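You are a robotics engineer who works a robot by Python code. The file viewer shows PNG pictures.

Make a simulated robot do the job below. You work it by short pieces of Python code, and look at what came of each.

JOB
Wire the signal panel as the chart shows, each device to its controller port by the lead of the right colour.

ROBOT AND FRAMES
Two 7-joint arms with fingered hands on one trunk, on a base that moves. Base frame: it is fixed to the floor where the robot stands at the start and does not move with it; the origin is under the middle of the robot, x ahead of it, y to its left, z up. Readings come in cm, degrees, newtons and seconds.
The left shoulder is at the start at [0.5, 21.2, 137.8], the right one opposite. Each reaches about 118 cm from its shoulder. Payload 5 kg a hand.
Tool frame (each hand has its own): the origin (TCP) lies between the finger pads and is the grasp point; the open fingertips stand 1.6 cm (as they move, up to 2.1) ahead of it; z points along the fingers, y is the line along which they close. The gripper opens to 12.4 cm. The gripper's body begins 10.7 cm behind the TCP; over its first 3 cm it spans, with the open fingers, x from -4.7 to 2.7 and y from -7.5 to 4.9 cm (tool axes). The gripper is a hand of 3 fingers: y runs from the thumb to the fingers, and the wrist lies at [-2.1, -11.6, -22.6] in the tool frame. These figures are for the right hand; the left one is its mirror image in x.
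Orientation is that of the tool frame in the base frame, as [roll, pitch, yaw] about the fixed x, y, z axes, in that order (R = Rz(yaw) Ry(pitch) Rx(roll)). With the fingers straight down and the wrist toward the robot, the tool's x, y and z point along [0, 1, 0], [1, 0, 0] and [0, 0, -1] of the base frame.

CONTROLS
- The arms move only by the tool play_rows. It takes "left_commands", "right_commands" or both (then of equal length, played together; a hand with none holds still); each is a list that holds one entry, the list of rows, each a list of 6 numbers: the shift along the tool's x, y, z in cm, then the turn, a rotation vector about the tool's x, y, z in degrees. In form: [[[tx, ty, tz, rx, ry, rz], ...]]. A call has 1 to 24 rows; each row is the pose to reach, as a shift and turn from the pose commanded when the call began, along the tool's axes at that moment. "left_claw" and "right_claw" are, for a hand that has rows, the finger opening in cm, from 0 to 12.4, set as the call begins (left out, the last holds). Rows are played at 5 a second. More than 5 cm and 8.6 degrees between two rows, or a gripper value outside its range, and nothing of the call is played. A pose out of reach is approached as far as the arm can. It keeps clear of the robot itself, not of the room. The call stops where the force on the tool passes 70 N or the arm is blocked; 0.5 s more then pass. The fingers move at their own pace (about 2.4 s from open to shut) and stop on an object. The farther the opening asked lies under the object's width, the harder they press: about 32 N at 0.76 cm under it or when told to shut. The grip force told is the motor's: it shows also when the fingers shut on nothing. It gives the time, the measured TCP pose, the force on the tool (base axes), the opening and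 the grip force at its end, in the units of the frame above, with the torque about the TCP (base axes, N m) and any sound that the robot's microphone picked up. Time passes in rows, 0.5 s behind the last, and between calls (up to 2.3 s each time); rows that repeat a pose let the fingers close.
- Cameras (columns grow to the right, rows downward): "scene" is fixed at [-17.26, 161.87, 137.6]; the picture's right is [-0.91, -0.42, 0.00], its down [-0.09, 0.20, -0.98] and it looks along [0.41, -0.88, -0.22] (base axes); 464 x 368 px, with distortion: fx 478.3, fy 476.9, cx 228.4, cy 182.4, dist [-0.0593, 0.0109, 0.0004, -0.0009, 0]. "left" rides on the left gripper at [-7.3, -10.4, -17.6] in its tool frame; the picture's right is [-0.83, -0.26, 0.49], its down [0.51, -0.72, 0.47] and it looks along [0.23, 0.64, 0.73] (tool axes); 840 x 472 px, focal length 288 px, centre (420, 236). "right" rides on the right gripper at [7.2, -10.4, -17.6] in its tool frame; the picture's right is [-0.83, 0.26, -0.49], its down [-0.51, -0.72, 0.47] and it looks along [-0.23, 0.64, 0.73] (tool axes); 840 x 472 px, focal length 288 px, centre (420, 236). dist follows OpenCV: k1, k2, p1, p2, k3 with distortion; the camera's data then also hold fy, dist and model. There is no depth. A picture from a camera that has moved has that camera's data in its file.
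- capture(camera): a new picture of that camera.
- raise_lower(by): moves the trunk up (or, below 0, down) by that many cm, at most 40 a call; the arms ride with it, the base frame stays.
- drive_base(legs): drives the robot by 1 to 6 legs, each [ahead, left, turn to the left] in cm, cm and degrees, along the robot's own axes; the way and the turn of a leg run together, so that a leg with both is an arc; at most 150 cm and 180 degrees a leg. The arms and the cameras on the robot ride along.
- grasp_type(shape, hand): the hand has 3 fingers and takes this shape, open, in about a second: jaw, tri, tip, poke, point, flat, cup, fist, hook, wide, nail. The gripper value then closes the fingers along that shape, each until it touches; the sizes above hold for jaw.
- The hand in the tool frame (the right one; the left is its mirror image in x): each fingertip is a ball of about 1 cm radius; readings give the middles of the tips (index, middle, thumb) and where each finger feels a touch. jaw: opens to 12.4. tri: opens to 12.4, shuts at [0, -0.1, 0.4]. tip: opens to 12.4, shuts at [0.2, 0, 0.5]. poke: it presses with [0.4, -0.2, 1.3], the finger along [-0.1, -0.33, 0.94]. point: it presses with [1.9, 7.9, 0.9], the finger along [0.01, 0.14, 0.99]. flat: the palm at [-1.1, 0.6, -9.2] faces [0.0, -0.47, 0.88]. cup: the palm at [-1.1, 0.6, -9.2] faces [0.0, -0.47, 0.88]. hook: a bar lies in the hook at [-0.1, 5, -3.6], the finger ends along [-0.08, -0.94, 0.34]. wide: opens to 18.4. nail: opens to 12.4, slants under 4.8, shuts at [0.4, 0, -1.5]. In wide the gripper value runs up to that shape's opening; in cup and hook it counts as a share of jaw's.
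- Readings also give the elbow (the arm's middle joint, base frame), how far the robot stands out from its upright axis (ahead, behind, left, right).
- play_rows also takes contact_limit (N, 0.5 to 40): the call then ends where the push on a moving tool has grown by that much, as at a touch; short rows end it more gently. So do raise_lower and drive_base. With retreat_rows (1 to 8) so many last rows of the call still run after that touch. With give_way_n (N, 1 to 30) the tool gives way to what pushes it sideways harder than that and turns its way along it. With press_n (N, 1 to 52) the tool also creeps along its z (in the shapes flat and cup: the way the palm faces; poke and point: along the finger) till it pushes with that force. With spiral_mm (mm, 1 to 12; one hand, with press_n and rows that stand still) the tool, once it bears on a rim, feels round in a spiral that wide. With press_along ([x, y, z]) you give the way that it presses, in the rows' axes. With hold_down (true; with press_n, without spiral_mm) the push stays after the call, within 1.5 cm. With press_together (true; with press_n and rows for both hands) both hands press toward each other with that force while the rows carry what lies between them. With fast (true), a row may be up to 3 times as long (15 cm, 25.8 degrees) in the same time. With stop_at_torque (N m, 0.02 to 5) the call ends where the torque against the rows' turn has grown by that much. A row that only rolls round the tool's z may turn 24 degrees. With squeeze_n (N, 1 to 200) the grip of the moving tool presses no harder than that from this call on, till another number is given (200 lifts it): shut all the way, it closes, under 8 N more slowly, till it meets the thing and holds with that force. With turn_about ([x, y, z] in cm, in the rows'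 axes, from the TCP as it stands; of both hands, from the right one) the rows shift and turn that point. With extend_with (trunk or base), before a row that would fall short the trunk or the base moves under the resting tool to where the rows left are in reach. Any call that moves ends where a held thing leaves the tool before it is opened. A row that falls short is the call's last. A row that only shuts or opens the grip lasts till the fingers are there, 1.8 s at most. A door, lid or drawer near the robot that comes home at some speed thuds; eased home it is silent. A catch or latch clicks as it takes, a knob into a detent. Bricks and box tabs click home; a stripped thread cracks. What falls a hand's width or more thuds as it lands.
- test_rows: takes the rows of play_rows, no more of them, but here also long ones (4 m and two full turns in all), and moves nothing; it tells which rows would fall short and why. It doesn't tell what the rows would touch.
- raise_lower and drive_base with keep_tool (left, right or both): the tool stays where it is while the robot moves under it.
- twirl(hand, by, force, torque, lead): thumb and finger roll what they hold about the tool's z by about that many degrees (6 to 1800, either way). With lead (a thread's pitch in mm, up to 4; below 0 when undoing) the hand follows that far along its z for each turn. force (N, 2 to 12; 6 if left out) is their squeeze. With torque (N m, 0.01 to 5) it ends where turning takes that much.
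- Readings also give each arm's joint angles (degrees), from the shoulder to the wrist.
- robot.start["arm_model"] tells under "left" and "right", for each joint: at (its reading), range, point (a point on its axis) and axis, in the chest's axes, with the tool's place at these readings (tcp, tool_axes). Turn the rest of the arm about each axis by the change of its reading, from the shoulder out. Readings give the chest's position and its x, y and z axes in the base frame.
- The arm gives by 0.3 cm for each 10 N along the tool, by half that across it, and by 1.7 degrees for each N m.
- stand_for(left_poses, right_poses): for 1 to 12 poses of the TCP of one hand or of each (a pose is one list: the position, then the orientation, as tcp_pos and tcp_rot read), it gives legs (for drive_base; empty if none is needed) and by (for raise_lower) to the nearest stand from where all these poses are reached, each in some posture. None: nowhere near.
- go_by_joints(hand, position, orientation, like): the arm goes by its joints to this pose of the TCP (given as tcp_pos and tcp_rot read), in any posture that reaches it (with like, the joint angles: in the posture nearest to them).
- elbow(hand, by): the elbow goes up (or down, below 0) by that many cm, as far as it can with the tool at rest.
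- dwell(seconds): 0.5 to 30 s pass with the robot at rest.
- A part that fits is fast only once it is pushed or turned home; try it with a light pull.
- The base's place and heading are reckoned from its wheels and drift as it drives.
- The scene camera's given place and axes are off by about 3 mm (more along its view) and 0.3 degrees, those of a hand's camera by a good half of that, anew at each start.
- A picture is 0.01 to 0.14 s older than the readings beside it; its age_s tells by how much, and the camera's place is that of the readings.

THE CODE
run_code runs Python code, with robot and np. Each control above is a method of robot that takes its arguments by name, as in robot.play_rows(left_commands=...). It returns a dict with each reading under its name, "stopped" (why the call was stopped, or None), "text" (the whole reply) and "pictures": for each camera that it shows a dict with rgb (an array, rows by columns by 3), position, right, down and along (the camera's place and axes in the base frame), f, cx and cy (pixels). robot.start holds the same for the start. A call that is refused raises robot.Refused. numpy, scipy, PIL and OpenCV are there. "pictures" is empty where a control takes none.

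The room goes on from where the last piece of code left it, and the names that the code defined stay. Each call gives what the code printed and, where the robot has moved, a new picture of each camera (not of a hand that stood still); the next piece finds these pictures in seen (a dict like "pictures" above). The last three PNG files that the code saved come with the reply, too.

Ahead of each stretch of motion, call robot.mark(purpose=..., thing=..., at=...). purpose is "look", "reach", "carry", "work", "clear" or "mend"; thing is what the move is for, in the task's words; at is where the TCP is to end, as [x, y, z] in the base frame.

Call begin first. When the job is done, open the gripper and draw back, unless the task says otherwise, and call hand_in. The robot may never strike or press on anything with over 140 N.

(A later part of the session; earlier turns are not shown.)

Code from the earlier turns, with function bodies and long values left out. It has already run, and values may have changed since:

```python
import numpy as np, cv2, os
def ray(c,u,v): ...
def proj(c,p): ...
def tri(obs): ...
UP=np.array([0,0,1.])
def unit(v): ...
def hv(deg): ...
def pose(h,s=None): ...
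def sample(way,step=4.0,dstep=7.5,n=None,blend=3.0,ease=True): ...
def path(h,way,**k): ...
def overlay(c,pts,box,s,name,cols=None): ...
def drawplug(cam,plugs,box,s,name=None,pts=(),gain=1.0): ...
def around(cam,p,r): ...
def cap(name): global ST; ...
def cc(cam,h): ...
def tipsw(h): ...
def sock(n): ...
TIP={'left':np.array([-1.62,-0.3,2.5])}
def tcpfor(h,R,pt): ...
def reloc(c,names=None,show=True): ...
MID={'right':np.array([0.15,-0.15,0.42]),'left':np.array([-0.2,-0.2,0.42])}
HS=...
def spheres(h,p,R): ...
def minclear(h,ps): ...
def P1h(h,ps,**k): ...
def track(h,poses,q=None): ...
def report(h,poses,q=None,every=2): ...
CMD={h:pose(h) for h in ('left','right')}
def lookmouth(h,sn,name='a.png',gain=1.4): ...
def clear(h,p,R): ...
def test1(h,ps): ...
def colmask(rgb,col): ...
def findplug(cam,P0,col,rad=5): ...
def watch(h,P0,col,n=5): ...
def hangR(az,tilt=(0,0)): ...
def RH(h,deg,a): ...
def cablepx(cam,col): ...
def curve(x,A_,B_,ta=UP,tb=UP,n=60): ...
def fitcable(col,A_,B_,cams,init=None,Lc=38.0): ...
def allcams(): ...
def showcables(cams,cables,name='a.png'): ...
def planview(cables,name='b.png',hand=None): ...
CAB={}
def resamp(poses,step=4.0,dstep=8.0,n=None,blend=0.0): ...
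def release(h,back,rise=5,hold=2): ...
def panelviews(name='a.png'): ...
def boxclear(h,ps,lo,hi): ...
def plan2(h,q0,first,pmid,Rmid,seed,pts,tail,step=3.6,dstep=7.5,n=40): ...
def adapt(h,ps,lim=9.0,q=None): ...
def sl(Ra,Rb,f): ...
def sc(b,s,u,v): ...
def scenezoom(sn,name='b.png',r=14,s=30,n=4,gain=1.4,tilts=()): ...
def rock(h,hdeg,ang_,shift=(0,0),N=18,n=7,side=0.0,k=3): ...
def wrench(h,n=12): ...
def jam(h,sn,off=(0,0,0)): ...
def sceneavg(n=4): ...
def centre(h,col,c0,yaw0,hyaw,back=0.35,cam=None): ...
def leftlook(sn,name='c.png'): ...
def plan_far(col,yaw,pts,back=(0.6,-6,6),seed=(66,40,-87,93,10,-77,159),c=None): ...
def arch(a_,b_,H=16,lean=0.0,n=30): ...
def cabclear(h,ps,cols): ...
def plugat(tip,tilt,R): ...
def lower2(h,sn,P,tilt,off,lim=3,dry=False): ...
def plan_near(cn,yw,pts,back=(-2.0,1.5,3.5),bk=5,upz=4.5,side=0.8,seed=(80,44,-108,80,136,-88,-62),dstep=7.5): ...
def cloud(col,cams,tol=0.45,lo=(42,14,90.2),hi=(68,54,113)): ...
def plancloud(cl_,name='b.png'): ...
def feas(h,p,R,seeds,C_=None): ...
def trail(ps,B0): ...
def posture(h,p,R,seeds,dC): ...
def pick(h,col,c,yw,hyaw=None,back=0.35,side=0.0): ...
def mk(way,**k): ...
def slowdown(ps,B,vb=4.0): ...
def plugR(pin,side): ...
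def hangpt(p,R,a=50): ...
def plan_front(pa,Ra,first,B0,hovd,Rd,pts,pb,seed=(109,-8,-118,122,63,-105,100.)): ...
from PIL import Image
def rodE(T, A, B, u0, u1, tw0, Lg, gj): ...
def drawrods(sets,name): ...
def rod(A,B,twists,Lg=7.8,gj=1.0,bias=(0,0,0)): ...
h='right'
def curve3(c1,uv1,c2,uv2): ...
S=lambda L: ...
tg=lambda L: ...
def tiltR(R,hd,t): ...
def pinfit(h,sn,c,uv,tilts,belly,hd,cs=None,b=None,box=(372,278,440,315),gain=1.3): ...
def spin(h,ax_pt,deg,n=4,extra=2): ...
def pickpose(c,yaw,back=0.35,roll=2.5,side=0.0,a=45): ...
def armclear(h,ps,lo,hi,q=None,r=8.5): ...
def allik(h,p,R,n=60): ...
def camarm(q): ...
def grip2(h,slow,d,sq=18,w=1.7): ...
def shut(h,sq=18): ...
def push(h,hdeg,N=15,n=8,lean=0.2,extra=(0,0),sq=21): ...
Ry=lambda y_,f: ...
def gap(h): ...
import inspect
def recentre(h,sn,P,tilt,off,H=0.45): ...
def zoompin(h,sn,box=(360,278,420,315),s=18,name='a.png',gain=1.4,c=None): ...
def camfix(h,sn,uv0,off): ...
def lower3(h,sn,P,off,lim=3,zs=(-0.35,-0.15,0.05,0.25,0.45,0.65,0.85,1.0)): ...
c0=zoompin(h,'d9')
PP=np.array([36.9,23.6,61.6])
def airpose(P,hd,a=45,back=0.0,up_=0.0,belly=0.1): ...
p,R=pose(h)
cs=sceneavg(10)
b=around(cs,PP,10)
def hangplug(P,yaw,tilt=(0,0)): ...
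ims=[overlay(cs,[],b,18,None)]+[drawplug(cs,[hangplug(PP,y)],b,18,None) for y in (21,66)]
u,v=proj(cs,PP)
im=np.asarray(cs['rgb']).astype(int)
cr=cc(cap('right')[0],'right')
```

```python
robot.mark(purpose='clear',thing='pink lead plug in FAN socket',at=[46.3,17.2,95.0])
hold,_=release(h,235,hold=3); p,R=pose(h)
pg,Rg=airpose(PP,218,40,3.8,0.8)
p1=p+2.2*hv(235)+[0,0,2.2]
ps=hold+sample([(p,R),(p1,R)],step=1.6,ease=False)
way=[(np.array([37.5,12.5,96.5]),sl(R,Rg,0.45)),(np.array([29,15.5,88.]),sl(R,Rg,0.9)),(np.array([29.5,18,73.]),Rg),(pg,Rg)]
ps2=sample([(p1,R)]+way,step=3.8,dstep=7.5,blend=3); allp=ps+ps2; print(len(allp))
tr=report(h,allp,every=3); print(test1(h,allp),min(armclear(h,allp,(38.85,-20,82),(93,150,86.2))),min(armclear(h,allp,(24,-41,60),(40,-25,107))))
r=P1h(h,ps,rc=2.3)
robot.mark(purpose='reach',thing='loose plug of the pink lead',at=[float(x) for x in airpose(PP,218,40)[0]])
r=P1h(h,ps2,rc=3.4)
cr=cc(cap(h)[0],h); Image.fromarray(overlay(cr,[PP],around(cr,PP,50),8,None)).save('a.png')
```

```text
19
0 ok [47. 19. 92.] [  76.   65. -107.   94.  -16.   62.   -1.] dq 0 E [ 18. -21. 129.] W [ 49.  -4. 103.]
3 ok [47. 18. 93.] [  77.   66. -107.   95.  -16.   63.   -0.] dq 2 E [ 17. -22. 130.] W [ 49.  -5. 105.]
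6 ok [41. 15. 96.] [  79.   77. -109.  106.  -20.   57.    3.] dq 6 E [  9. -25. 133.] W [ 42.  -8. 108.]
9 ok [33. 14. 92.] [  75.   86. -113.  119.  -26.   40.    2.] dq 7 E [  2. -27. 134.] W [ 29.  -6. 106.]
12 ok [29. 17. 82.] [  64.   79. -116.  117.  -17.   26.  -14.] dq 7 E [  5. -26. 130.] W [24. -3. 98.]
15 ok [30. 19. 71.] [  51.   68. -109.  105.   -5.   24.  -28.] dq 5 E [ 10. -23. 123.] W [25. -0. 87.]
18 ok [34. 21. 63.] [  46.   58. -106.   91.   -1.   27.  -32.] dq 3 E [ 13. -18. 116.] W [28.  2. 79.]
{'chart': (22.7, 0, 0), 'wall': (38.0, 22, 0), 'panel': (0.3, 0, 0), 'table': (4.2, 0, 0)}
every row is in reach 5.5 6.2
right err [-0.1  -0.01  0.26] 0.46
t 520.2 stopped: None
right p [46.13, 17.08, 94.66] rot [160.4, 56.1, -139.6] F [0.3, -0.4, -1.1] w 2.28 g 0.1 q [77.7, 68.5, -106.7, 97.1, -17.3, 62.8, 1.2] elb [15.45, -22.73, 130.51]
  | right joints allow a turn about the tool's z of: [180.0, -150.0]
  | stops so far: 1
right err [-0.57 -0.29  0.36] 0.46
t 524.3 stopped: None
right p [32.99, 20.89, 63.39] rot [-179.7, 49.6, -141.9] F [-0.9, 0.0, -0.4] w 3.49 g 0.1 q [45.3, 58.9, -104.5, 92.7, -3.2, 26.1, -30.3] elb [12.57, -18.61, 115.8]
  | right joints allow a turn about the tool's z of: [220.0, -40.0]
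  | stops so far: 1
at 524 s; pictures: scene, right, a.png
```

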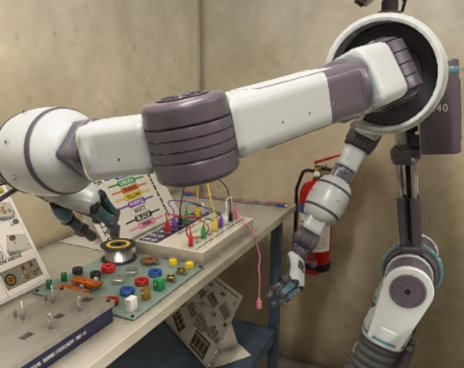

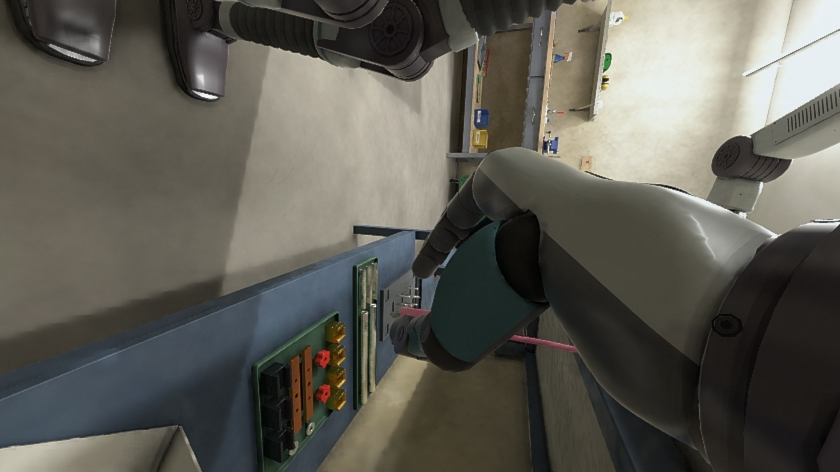

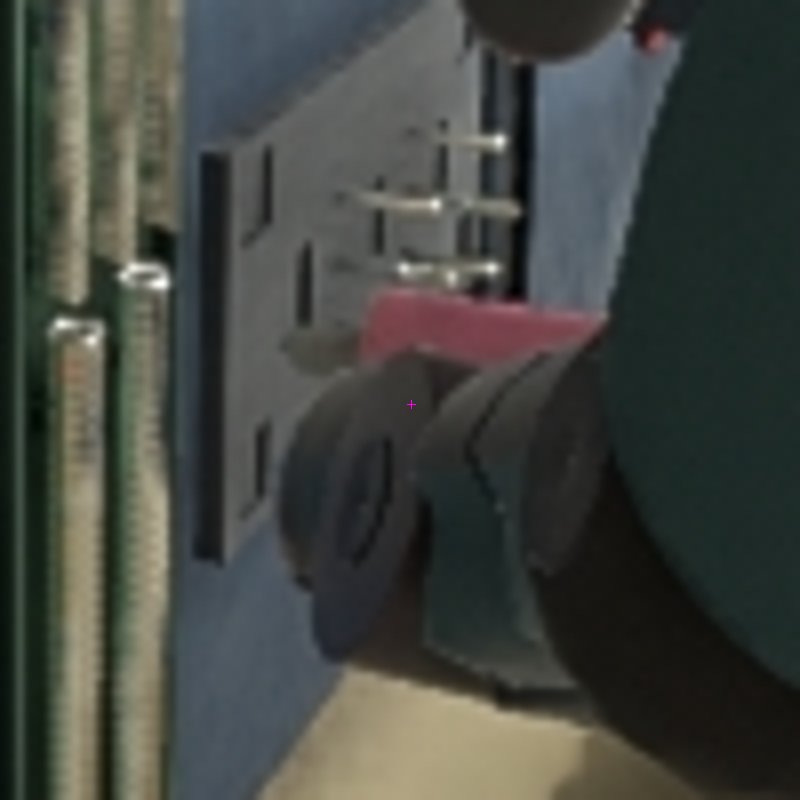

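```python
cr=cc(cap(h)[0],h); cs=sceneavg(6); b=around(cr,PP,50); print(b)
def z2p(b,s,x,y): return b[0]+(x+0.5)/s-0.5,b[1]+(y+0.5)/s-0.5
uvp=z2p(b,8,281,346); print(uvp)
us=findplug(cs,PP,'pink'); print(us)
# pin tip lies 2.45 below the body's centre
o,d=ray(cr,*uvp); cr2=dict(cr); cr2['position']=cr['position']+[0,0,2.45]
P,e=tri([(cr2,*uvp),(cs,258.75,304.2)]); print(P,e)
ims=[drawplug(cr,[hangplug(P,y)],(380,290,440,335),12,None,gain=1.4) for y in (49,20)]
Image.fromarray(np.vstack(ims)).save('a.png')
drawplug(cs,[hangplug(P,49)],around(cs,P,25),14,'b.png',pts=tipsw(h),gain=1.3); print(np.array(tipsw(h)))
```

```text
(355, 271, 455, 371)
(389.6875, 313.8125)
(np.float64(258.68594436310394), np.float64(303.00671059053195))
[36.75 24.33 62.11] [0.15, 0.15]
[[31.61 23.2  62.95]
 [30.55 18.37 67.99]
 [34.9  18.75 63.21]]
at 524 s; pictures: a.png, b.png
```

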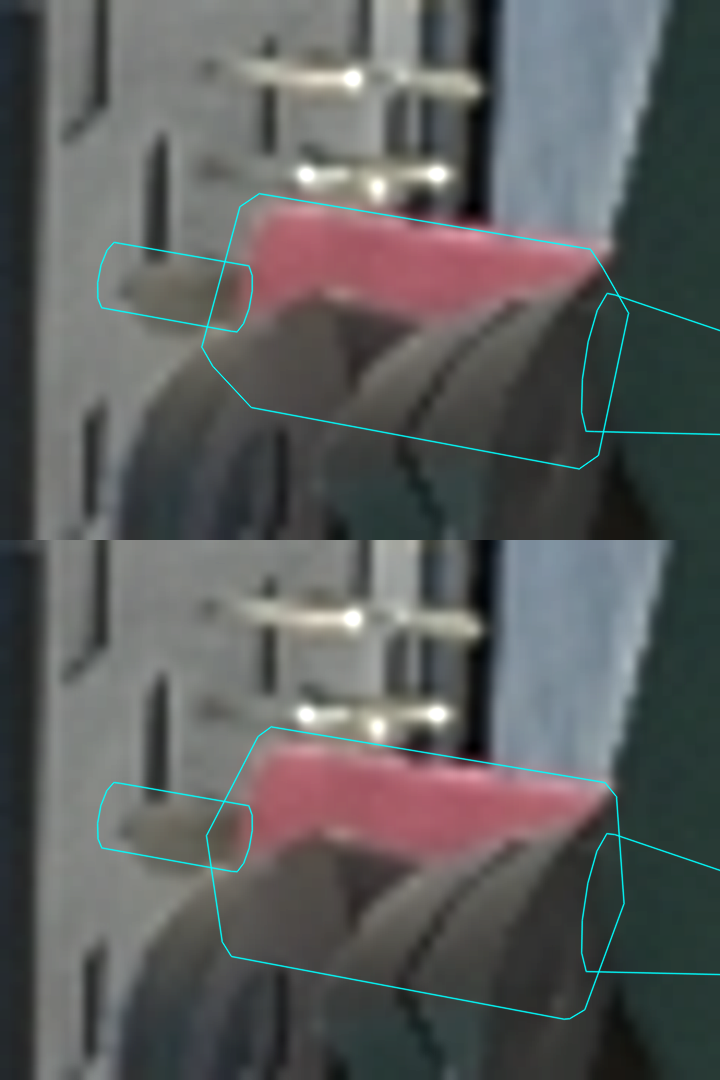

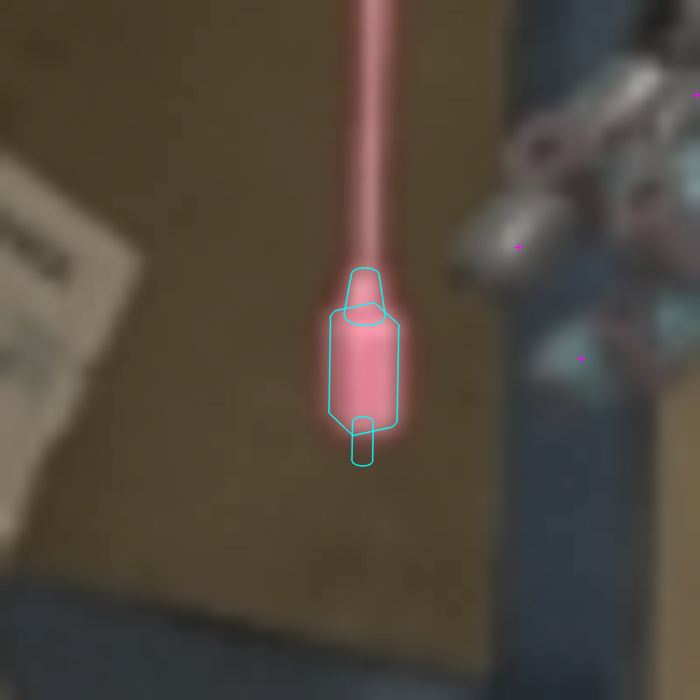

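```python
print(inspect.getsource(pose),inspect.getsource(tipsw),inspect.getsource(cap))
cam=cap(h)[0]; p,R=pose(h); print(cam['position'],p+R@np.array([7.2,-10.4,-17.6]))
PP=np.array([36.72,24.25,62.25]); pg,Rg=airpose(PP,218,40,0,0,belly=0.15)
ps=path(h,[(pg+1.2*hv(218),Rg),(pg,Rg)],step=1.3)+[(pg,Rg)]; print(len(ps),minclear(h,ps),test1(h,ps))
r=P1h(h,ps,rc=3.0)
cr=cc(cap(h)[0],h); cs=sceneavg(4)
drawplug(cr,[hangplug(PP,49)],(365,265,445,325),12,'a.png',gain=1.5,pts=tipsw(h))
drawplug(cs,[hangplug(PP,49)],around(cs,PP,20),18,'b.png',pts=tipsw(h),gain=1.3); print(np.array(tipsw(h)))
```

```text
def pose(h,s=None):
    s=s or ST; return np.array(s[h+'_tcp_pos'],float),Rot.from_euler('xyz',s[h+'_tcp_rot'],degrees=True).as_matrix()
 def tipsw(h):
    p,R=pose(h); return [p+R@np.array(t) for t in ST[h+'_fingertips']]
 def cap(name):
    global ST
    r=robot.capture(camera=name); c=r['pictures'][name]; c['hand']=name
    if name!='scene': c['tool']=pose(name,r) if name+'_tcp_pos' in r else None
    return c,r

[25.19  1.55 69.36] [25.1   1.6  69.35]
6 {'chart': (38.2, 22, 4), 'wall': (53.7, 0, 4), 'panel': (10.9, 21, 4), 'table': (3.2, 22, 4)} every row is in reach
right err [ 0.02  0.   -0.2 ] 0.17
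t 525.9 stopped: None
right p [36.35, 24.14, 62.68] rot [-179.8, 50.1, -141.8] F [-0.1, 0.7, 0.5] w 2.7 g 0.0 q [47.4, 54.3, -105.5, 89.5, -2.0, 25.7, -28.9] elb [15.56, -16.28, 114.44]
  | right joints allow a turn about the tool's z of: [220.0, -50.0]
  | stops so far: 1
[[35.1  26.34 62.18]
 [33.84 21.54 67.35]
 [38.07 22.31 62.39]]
at 526 s; pictures: scene, right, a.png, b.png
```

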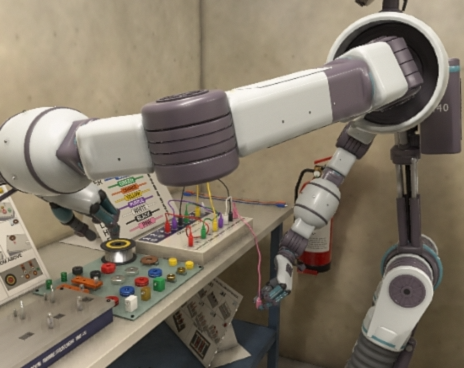

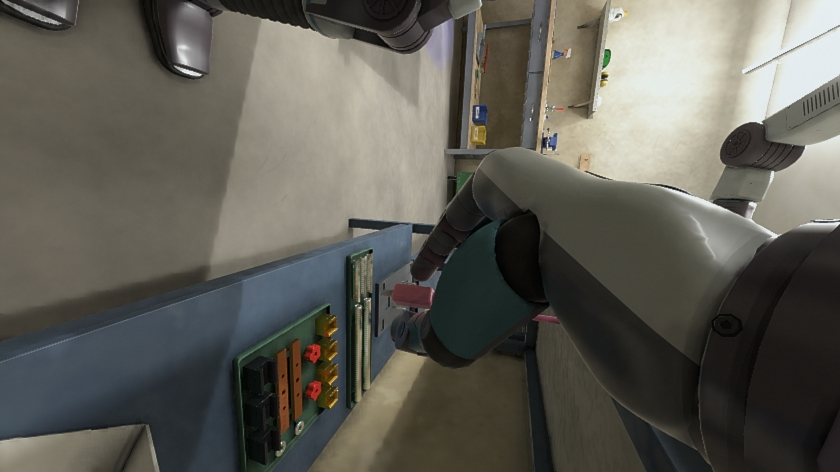

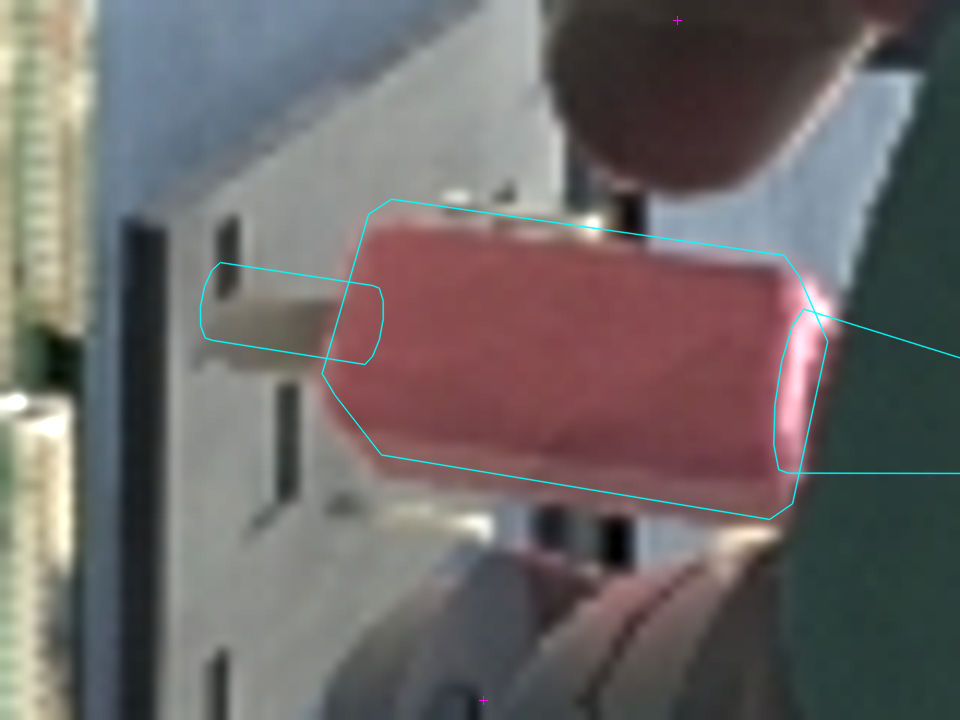

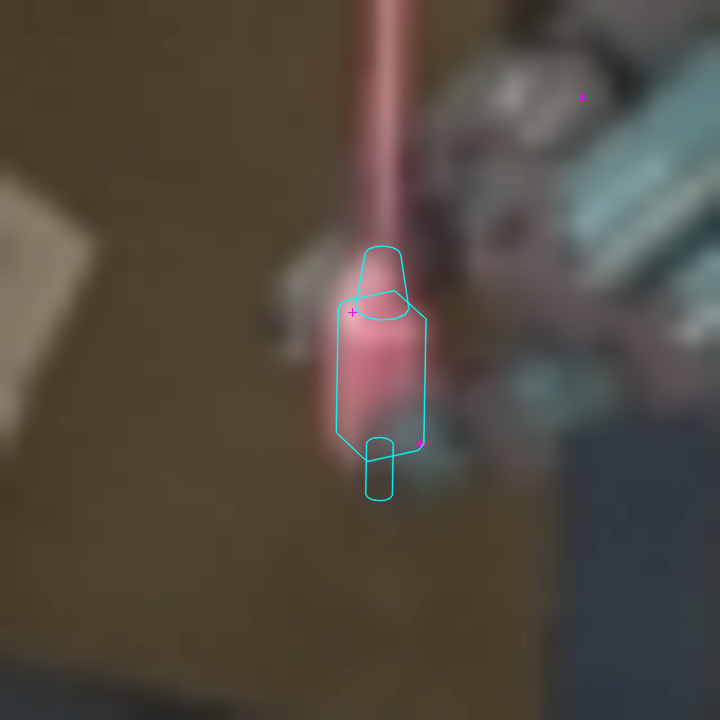

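```python
p,R=CMD[h]; p=p+[0.05,0.0,0.2]
r=P1h(h,[(p,R)]*4,rc=0,squeeze_n=12)
r=P1h(h,[(p,R)]*2,squeeze_n=20); print(gap(h),r[h+'_fingertips'])
cr=cc(cap(h)[0],h); cs=sceneavg(4)
drawplug(cr,[hangplug(PP,49)],(365,265,445,325),12,'a.png',gain=1.5,pts=tipsw(h))
drawplug(cs,[hangplug(PP,49)],around(cs,PP,20),18,'b.png',pts=tipsw(h),gain=1.3); print(np.array(tipsw(h)))
```

```text
right err [ 0.15  0.04 -0.02] 0.32
t 527.1 stopped: None
right p [36.53, 24.18, 63.06] rot [-180.0, 50.3, -141.9] F [-0.1, 0.1, -0.8] w 0.9 g 11.5 q [47.6, 54.4, -105.6, 89.8, -2.1, 25.5, -28.7] elb [15.4, -16.46, 114.4]
  | left_mean force: [-0.15, 0.15, -0.33]
  | right_mean force: [-0.04, -0.21, 0.06]
  | right_touch: [[0.14, 0.44, 0.52], -, [0.09, -0.86, 0.29]]
  | right joints allow a turn about the tool's z of: [220.0, -50.0]
  | stops so far: 1
right err [ 0.15  0.05 -0.02] 0.32
t 527.9 stopped: None
right p [36.53, 24.19, 63.06] rot [-180.0, 50.3, -141.9] F [0.3, -0.1, 0.1] w 0.74 g 20.2 q [47.6, 54.4, -105.6, 89.8, -2.1, 25.5, -28.7] elb [15.4, -16.46, 114.4]
  | left_mean force: [-0.03, 0.33, 0.07]
  | right_mean force: [0.1, 0.1, 0.04]
  | right_touch: [[0.19, 0.56, 0.51], -, [0.11, -0.81, 0.27]]
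  | right joints allow a turn about the tool's z of: [220.0, -50.0]
  | stops so far: 1
0.904513728664404 [[0.45, 1.24, 0.57], [-1.31, -0.39, -7.04], [-0.12, -1.59, 0.25]]
[[35.88 25.26 62.35]
 [33.17 21.06 68.56]
 [37.72 23.1  62.99]]
at 528 s; pictures: scene, right, a.png, b.png
```

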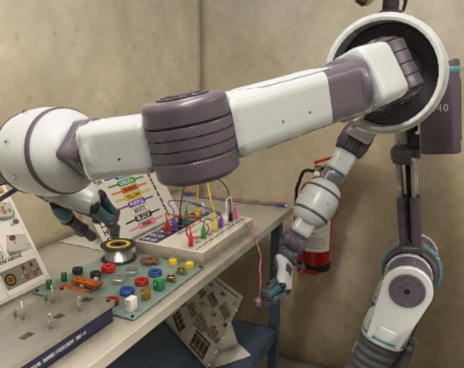

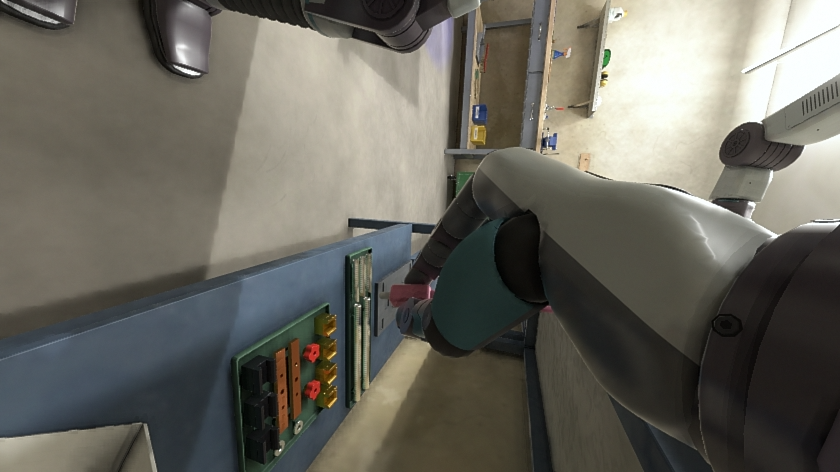

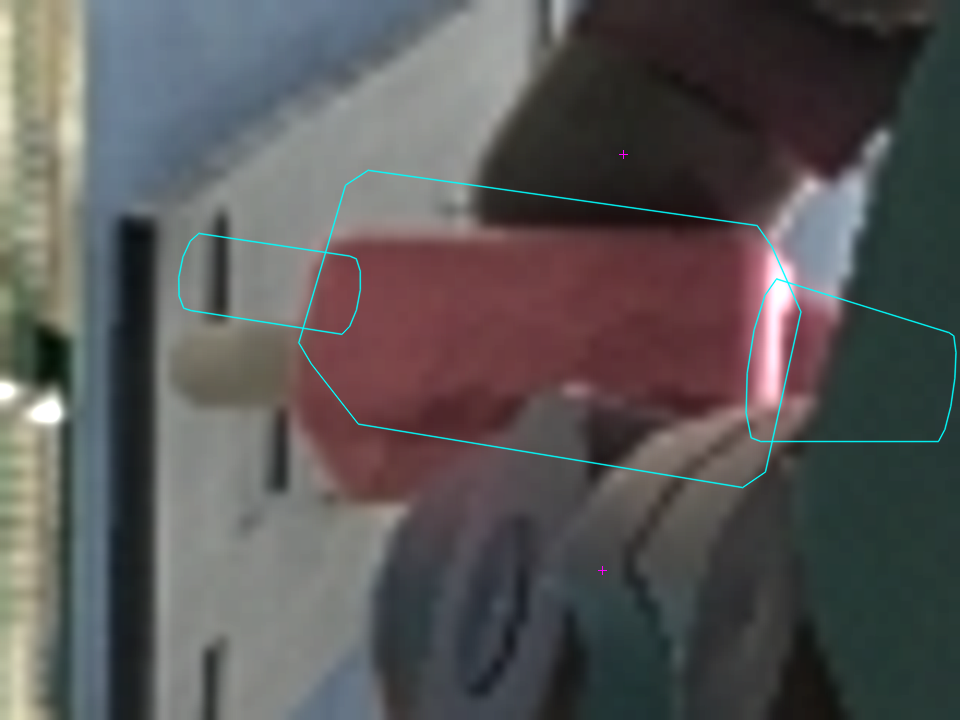

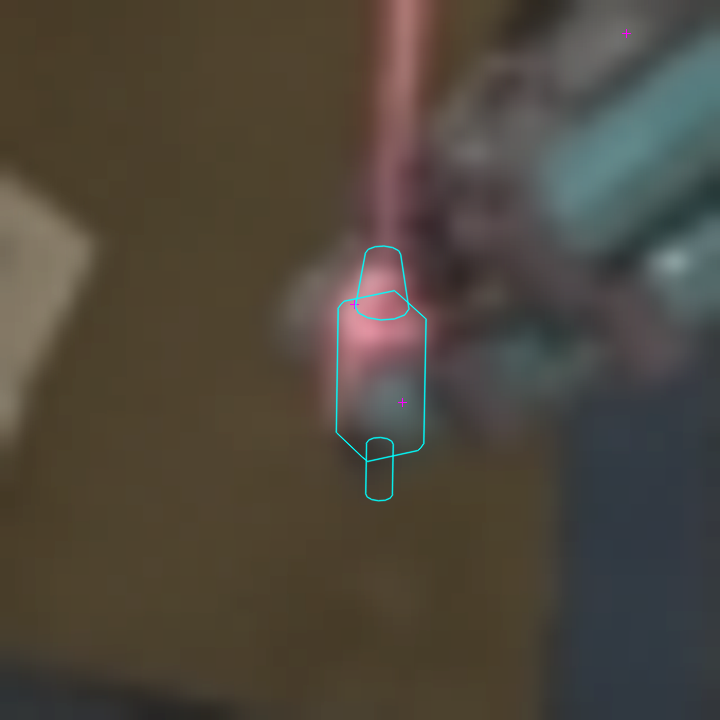

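```python
cl=cc(cap('left')[0],'left'); cs=sceneavg(4)
S=[sock(a+str(k))+[0,0,z] for a in 'cd' for k in range(1,10) for z in (0,)]
Image.fromarray(overlay(cl,S,(260,360,440,472),6,None)).save('a.png')
Image.fromarray(np.clip(overlay(cs,S,(150,165,260,255),10,None)*1.3,0,255).astype(np.uint8)).save('b.png')
print(cl['position'],cs['position'])
```

```text
[ 55.04 106.64 114.36] [-17.18 162.04 137.69]
at 528 s; pictures: a.png, b.png
```

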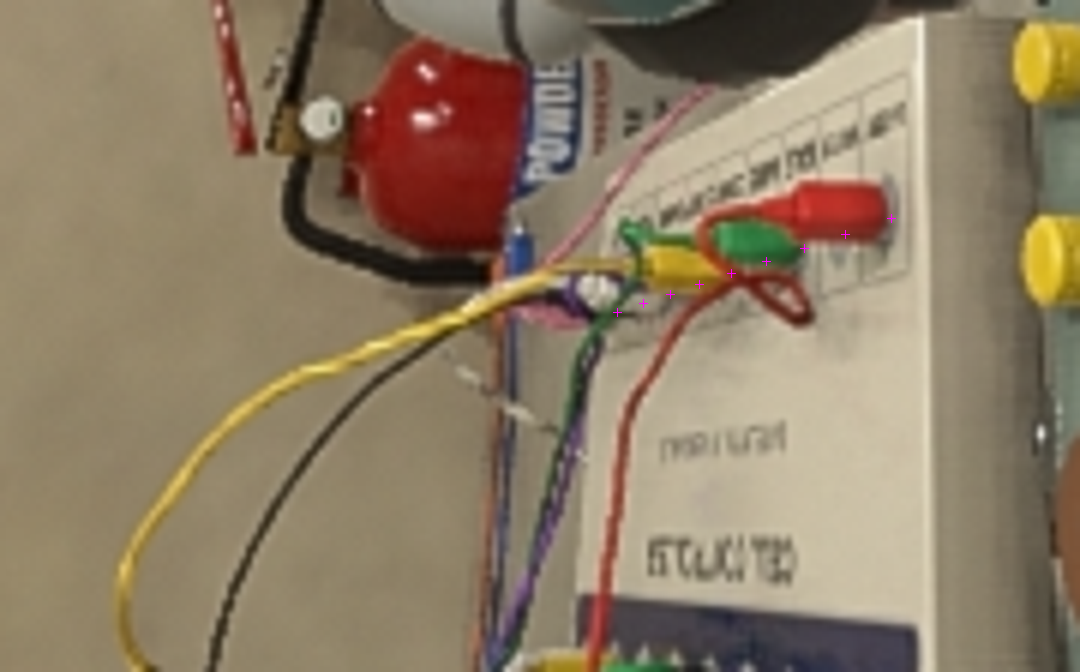

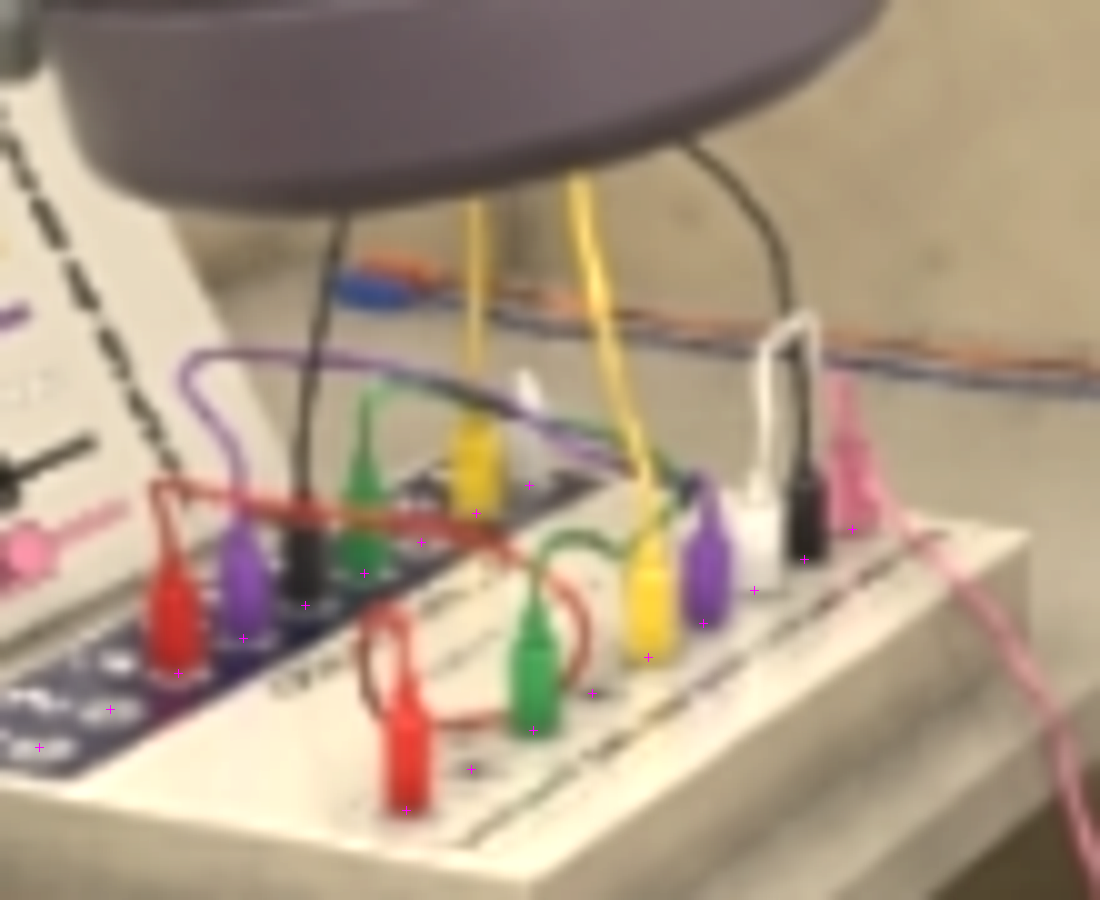

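```python
def curvetri(ca,pa,cb,pb,n=60,tol=0.5):
    pb=np.array(pb,float); s=np.r_[0,np.cumsum(np.linalg.norm(np.diff(pb,axis=0),axis=1))]; t=np.linspace(0,s[-1],n*4); Q=np.c_[np.interp(t,s,pb[:,0]),np.interp(t,s,pb[:,1])]
    out=[]
    for u in pa:
        rs=[tri([(ca,*u),(cb,*q)]) for q in Q]; e=np.array([x[1][0] for x in rs]); idx=[i for i in range(len(e)) if e[i]<tol and e[i]<=e[max(i-6,0):i+7].min()]
        keep=[]
        for i in idx:
            if not keep or i-keep[-1]>8: keep.append(i)
        print(np.round(u,1),[(np.round(rs[i][0],1).tolist(),e[i]) for i in keep]); out.append([rs[i][0] for i in keep])
    return out
ca=dict(c0); ca['position']=c0['position']+[-0.1,0.25,0.05]
A_=lambda L:[z2p((340,280),4,x,y) for x,y in L]; B_=lambda L:[z2p((150,165),10,x,y) for x,y in L]
print('purple'); curvetri(ca,A_([(337,250),(365,400),(385,490),(405,560),(430,640),(450,700),(465,755),(495,720),(493,620),(480,510),(455,440)]),cs,B_([(700,490),(640,470),(580,440),(520,412),(440,383),(380,366),(320,357),(250,354),(200,358),(183,380),(205,415),(235,455),(240,500)]))
print('green'); curvetri(ca,A_([(350,250),(347,350),(350,450),(358,530),(372,580),(395,597),(440,578),(468,550),(440,530)]),cs,B_([(690,490),(650,452),(600,432),(520,410),(450,388),(400,378),(375,390),(366,420),(366,470)]))
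print('yellow');
ya=A_([(420,690),(550,703),(700,713),(850,708),(950,685),(1005,635),(1008,540),(975,420),(900,305),(800,205),(730,170)])
yl=[z2p((260,360),6,x,y) for x,y in [(640,265),(550,275),(450,318),(350,358),(280,388),(210,445),(150,520),(122,580),(125,635),(150,670)]]
cl2=reloc(cl)
curvetri(ca,ya,cl2,yl,tol=0.8)
print('black'); curvetri(ca,A_([(670,200),(760,290),(850,410),(930,540),(975,660),(980,750)]),cl2,[z2p((260,360),6,x,y) for x,y in [(520,300),(450,335),(380,380),(300,465),(245,560),(215,670)]],tol=0.8)
```

```text
purple
[423.9 342.1] [([52.1, 25.4, 92.7], np.float64(0.01))]
[430.9 379.6] [([55.2, 25.1, 93.5], np.float64(0.0))]
[435.9 402.1] [([57.0, 25.1, 94.0], np.float64(0.01)), ([61.5, 36.8, 94.2], np.float64(0.02))]
[440.9 419.6] [([58.5, 25.3, 94.5], np.float64(0.01)), ([62.8, 35.1, 94.9], np.float64(0.02))]
[447.1 439.6] [([60.3, 25.8, 95.2], np.float64(0.01)), ([64.4, 34.1, 95.6], np.float64(0.01))]
[452.1 454.6] [([61.9, 26.6, 95.7], np.float64(0.01)), ([64.9, 32.0, 96.6], np.float64(0.47)), ([65.5, 33.3, 96.2], np.float64(0.01))]
[455.9 468.4] [([63.8, 28.0, 96.2], np.float64(0.0)), ([65.4, 30.7, 96.6], np.float64(0.14)), ([66.1, 32.1, 96.5], np.float64(0.0))]
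[463.4 459.6] [([64.5, 30.9, 97.1], np.float64(0.14)), ([65.2, 32.1, 97.2], np.float64(0.15))]
[462.9 434.6] [([62.2, 30.9, 97.1], np.float64(0.0)), ([63.6, 33.7, 97.5], np.float64(0.13)), ([64.2, 35.1, 97.5], np.float64(0.01))]
[459.6 407.1] [([59.2, 29.9, 96.6], np.float64(0.0)), ([62.3, 37.9, 97.3], np.float64(0.0))]
[453.4 389.6] [([57.2, 28.8, 95.8], np.float64(0.01)), ([60.7, 39.0, 96.5], np.float64(0.01))]
green
[427.1 342.1] [([52.0, 25.2, 93.0], np.float64(0.01))]
[426.4 367.1] [([53.7, 23.7, 93.1], np.float64(0.01))]
[427.1 392.1] [([55.5, 23.1, 93.2], np.float64(0.01)), ([59.1, 32.6, 93.6], np.float64(0.46))]
[429.1 412.1] [([57.0, 23.1, 93.5], np.float64(0.0)), ([60.3, 30.9, 93.5], np.float64(0.01))]
[432.6 424.6] [([58.2, 23.6, 93.8], np.float64(0.0)), ([60.9, 29.7, 93.9], np.float64(0.01))]
[438.4 428.9] [([58.9, 24.5, 94.3], np.float64(0.0)), ([61.1, 29.3, 94.5], np.float64(0.01))]
[449.6 424.1] [([59.6, 27.1, 95.4], np.float64(0.0)), ([60.7, 29.6, 95.6], np.float64(0.01))]
[456.6 417.1] [([59.8, 29.2, 96.2], np.float64(0.02))]
[449.6 412.1] [([58.7, 27.3, 95.4], np.float64(0.0)), ([60.1, 30.8, 95.6], np.float64(0.01))]
yellow
no sockets
[444.6 452.1] [([46.3, -2.6, 93.6], np.float64(0.03))]
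[477.1 455.4] [([46.3, -2.6, 93.5], np.float64(0.03))]
[514.6 457.9] [([46.3, -2.6, 93.5], np.float64(0.01))]
[552.1 456.6] [([46.3, -2.6, 93.5], np.float64(0.01))]
[577.1 450.9] [([46.3, -2.6, 93.5], np.float64(0.02)), ([59.2, 24.2, 106.3], np.float64(0.78))]
[590.9 438.4] [([46.2, -2.9, 93.3], np.float64(0.01)), ([58.7, 24.7, 107.0], np.float64(0.02))]
[591.6 414.6] [([46.2, -2.9, 93.3], np.float64(0.0)), ([57.7, 26.7, 108.1], np.float64(0.01))]
[583.4 384.6] [([46.1, -3.5, 93.1], np.float64(0.01)), ([56.0, 29.4, 108.8], np.float64(0.0))]
[564.6 355.9] [([46.0, -4.4, 92.7], np.float64(0.0)), ([53.9, 31.8, 108.0], np.float64(0.01))]
[539.6 330.9] [([43.3, -23.5, 86.3], np.float64(0.0)), ([50.0, 23.0, 102.4], np.float64(0.15)), ([51.8, 34.4, 106.3], np.float64(0.0))]
[522.1 322.1] [([40.9, -48.1, 80.4], np.float64(0.0)), ([50.0, 28.4, 102.5], np.float64(0.12)), ([51.0, 36.2, 104.8], np.float64(0.13)), ([52.2, 45.7, 107.5], np.float64(0.0))]
black
[507.1 329.6] [([49.2, 16.4, 98.1], np.float64(0.01)), ([53.3, 45.4, 105.3], np.float64(0.29)), ([55.8, 61.4, 108.9], np.float64(0.0))]
[529.6 352.1] [([49.2, 10.5, 97.6], np.float64(0.0)), ([50.2, 15.6, 99.3], np.float64(0.1)), ([50.8, 18.6, 100.2], np.float64(0.1)), ([51.4, 21.3, 101.1], np.float64(0.1)), ([52.1, 24.4, 102.1], np.float64(0.11)), ([52.6, 26.8, 102.8], np.float64(0.11)), ([53.9, 32.6, 104.5], np.float64(0.0))]
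[552.1 382.1] [([48.8, 5.5, 96.6], np.float64(0.0)), ([50.3, 11.0, 98.8], np.float64(0.15)), ([50.9, 13.0, 99.6], np.float64(0.16)), ([51.9, 16.2, 100.8], np.float64(0.18)), ([52.4, 18.0, 101.5], np.float64(0.19)), ([54.4, 24.0, 103.7], np.float64(0.0))]
[572.1 414.6] [([48.5, 2.9, 95.9], np.float64(0.0)), ([55.6, 21.2, 104.0], np.float64(0.0))]
[583.4 444.6] [([48.2, 1.5, 95.4], np.float64(0.0)), ([56.9, 19.6, 104.0], np.float64(0.01))]
[584.6 467.1] [([48.0, 0.7, 95.0], np.float64(0.0)), ([58.5, 20.2, 104.3], np.float64(0.01))]
at 528 s; pictures: none, as the robot has not moved
```

```python
CAB['purple']=np.array([(47.7,31.4,94),(49,28,94),(52.1,25.4,92.7),(55.2,25.1,93.5),(58.5,25.3,94.5),(60.3,25.8,95.2),(61.9,26.6,95.7),(63.8,28,96.2),(65.4,30.7,96.6),(65.2,32.1,97.2),(64.2,35,97.5),(62.3,37.9,97.3),(60.7,39,96.5),(60.2,39,94)])
CAB['green']=np.array([(52,25.2,93),(53.7,23.7,93.1),(57,23.1,93.5),(58.9,24.5,94.3),(59.6,27.1,95.4),(59.8,29.2,96.2),(60.1,30.8,95.6),(60.2,31.4,94)])
CAB['yellow']=np.array([(60.2,23.8,94),(60.1,23.8,98),(59.8,23.9,102),(59.2,24.2,106.3),(57.7,26.7,108),(56,29.4,108.8),(53.9,31.8,108),(51.8,34.4,106.3),(49,35.2,101),(47.7,35.2,94)])
CAB['black']=np.array([(47.7,23.8,94),(49,24,99),(52,24.4,102),(55.6,21.2,104),(58.5,20.2,104.3),(62,21,104.5),(64,24,104.5),(63,29,102),(61,33.5,98),(60.2,35.2,94)])
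def dens(P,st=0.7):
    s=np.r_[0,np.cumsum(np.linalg.norm(np.diff(P,axis=0),axis=1))]; t=np.linspace(0,s[-1],int(s[-1]/st)+2); return np.c_[[np.interp(t,s,P[:,i]) for i in range(3)]].T
for k in CAB: CAB[k]=dens(CAB[k])
p,R=pose(h); t=np.array(tipsw(h)); m=(t[0]+t[2])/2
ax=unit(UP+np.tan(np.radians(11.5))*hv(128)); TIP[h]=R.T@(m-0.05*hv(218)-2.85*ax-p); print(TIP[h])
Rc=tiltR(RH(h,266,40),266,11.5); print((Rc@R.T@ax))
hov=tcpfor(h,Rc,[61.8,28.0,108.5])
way=[(np.array([32,20.5,68.]),R),(np.array([30.5,17,88.]),sl(R,Rc,0.15)),(np.array([38,14.5,103.]),sl(R,Rc,0.5)),(np.array([53,17,112.]),sl(R,Rc,0.9)),(hov,Rc)]
ps=path(h,way,step=3.8,dstep=7,blend=4); print(len(ps)); tr=report(h,ps,every=3); print(test1(h,ps[:24]))
print(cabclear(h,ps,['yellow','black']),min(armclear(h,ps,(38.85,-20,82),(93,150,86.2))),min(armclear(h,ps,(24,-41,60),(40,-25,107))))
pf=tcpfor(h,Rc,sock('c7')-[0,0,1.05]); print(pf,minclear(h,[(pf,Rc)]),track(h,ps+[(pf,Rc)])[-1])
S,rr=spheres(h,pf,Rc); print(np.round(S[:17],1))
```

```text
[ 2.28 -0.74  2.23]
[0.   0.01 1.  ]
21
0 ok [35. 23. 64.] [  48.   57. -106.   93.   -2.   25.  -29.] dq 3 E [ 15. -18. 116.] W [30.  4. 80.]
3 ok [32. 19. 74.] [  57.   69. -113.  107.   -9.   25.  -23.] dq 5 E [ 11. -23. 124.] W [27.  0. 90.]
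6 ok [31. 18. 85.] [  75.   79. -122.  118.  -24.   31.   -4.] dq 7 E [  7. -26. 132.] W [ 28.  -2. 101.]
9 ok [34. 16. 95.] [  88.   82. -119.  118.  -34.   50.   12.] dq 7 E [  5. -26. 135.] W [ 35.  -4. 111.]
12 ok [ 40.  15. 104.] [  96.   76. -113.  110.  -30.   70.   17.] dq 6 E [ 11. -25. 137.] W [ 46.  -5. 119.]
15 ok [ 50.  17. 110.] [  99.   61. -110.   92.  -24.   88.   16.] dq 7 E [ 22. -20. 138.] W [ 60.  -2. 124.]
18 ok [ 58.  23. 112.] [  97.   45. -108.   76.  -21.   96.   15.] dq 5 E [ 32. -11. 138.] W [ 71.   6. 126.]
20 ok [ 62.  28. 112.] [  96.   38. -107.   67.  -19.   98.   14.] dq 3 E [ 36.  -6. 137.] W [ 75.  11. 125.]
{'chart': (11.6, 22, 20), 'wall': (12.4, 22, 20), 'panel': (7.1, 0, 8), 'table': (3.9, 22, 0)}
every row is in reach
[23.6, 24.3, 24.2, 23.5, 21.8, 19.8, 18.1, 16.5, 14.8, 13.5, 13.0, 12.5, 11.4, 10.3, 8.1, 6.9, 6.3, 5.0, 3.6, 2.5, 2.9] 3.6 5.8
[60.04 27.3  92.22] {'chart': (3.6, 22, 0), 'wall': (14.0, 22, 0), 'panel': (0.2, 0, 0), 'table': (4.2, 0, 0)} {'q': array([  82.47,   32.47, -110.04,   56.59,  -23.95,   95.18,    1.1 ]), 'ok': True, 'E': array([ 36.73,  -2.36, 126.93]), 'W': array([ 73.46,  10.42, 105.71]), 'dq': np.float64(13.661428663061002)}
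[[ 62.4  27.4  91.5]
 [ 63.5  25.6  92.7]
 [ 64.   24.3  93.7]
 [ 64.4  23.1  94.6]
 [ 64.9  20.4  96.7]
 [ 65.3  17.7  98.9]
 [ 57.7  27.7  92.2]
 [ 56.7  26.4  93.4]
 [ 55.7  24.3  95.1]
 [ 56.   22.1  96.6]
 [ 56.6  20.1  98.1]
 [ 54.8  26.   96.5]
 [ 56.8  25.8  96.2]
 [ 58.7  25.6  95.8]
 [ 61.1  23.7  96.7]
 [ 56.1  23.6  98.5]
 [ 57.2  21.8 100. ]]
at 528 s; pictures: scene
```

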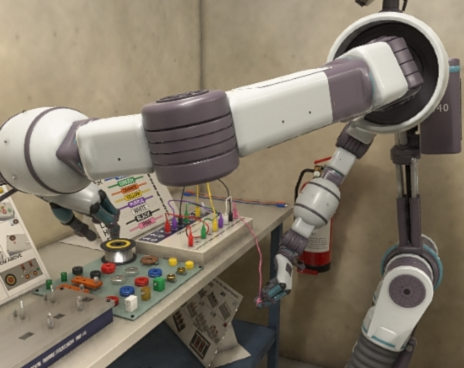

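```python
Rc=tiltR(RH(h,263,40),263,11.5); hov=tcpfor(h,Rc,[62.0,28.0,107.5])
robot.mark(purpose='carry',thing='pink lead plug to controller port 7',at=[float(x) for x in tcpfor(h,Rc,sock('c7')+[0,0,1.5])])
way=[(np.array([32,20.5,68.]),R),(np.array([30.5,17,88.]),sl(R,Rc,0.15)),(np.array([38,14.5,103.]),sl(R,Rc,0.5)),(np.array([53,17,111.5]),sl(R,Rc,0.9)),(hov,Rc)]
ps=path(h,way,step=3.5,dstep=7,blend=4); print(len(ps),test1(h,ps))
r=P1h(h,ps); print(gap(h))
cr=cc(cap(h)[0],h); S=[sock('c7')+[0,0,z] for z in (0,3,6)]
Image.fromarray(np.clip(overlay(cr,S,(200,200,480,400),4,None)*1.2,0,255).astype(np.uint8)).save('a.png')
cs=sceneavg(3); Image.fromarray(np.clip(overlay(cs,S,(150,165,260,255),8,None)*1.3,0,255).astype(np.uint8)).save('b.png')
```

```text
23 every row is in reach
right err [ 0.46  0.22 -0.31] 0.2
t 534.0 stopped: None
right p [62.34, 27.99, 110.46] rot [162.3, 48.6, -110.3] F [0.3, -0.4, -0.6] w 0.8 g 20.1 q [95.5, 38.0, -107.4, 67.2, -19.1, 95.8, 14.9] elb [35.86, -6.55, 136.28]
  | right_touch: [[0.2, 0.51, 0.52], -, [0.1, -0.83, 0.33]]
  | right joints allow a turn about the tool's z of: [340.0, -190.0]
  | stops so far: 1
0.8509296729312705
at 534 s; pictures: scene, right, a.png, b.png
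```

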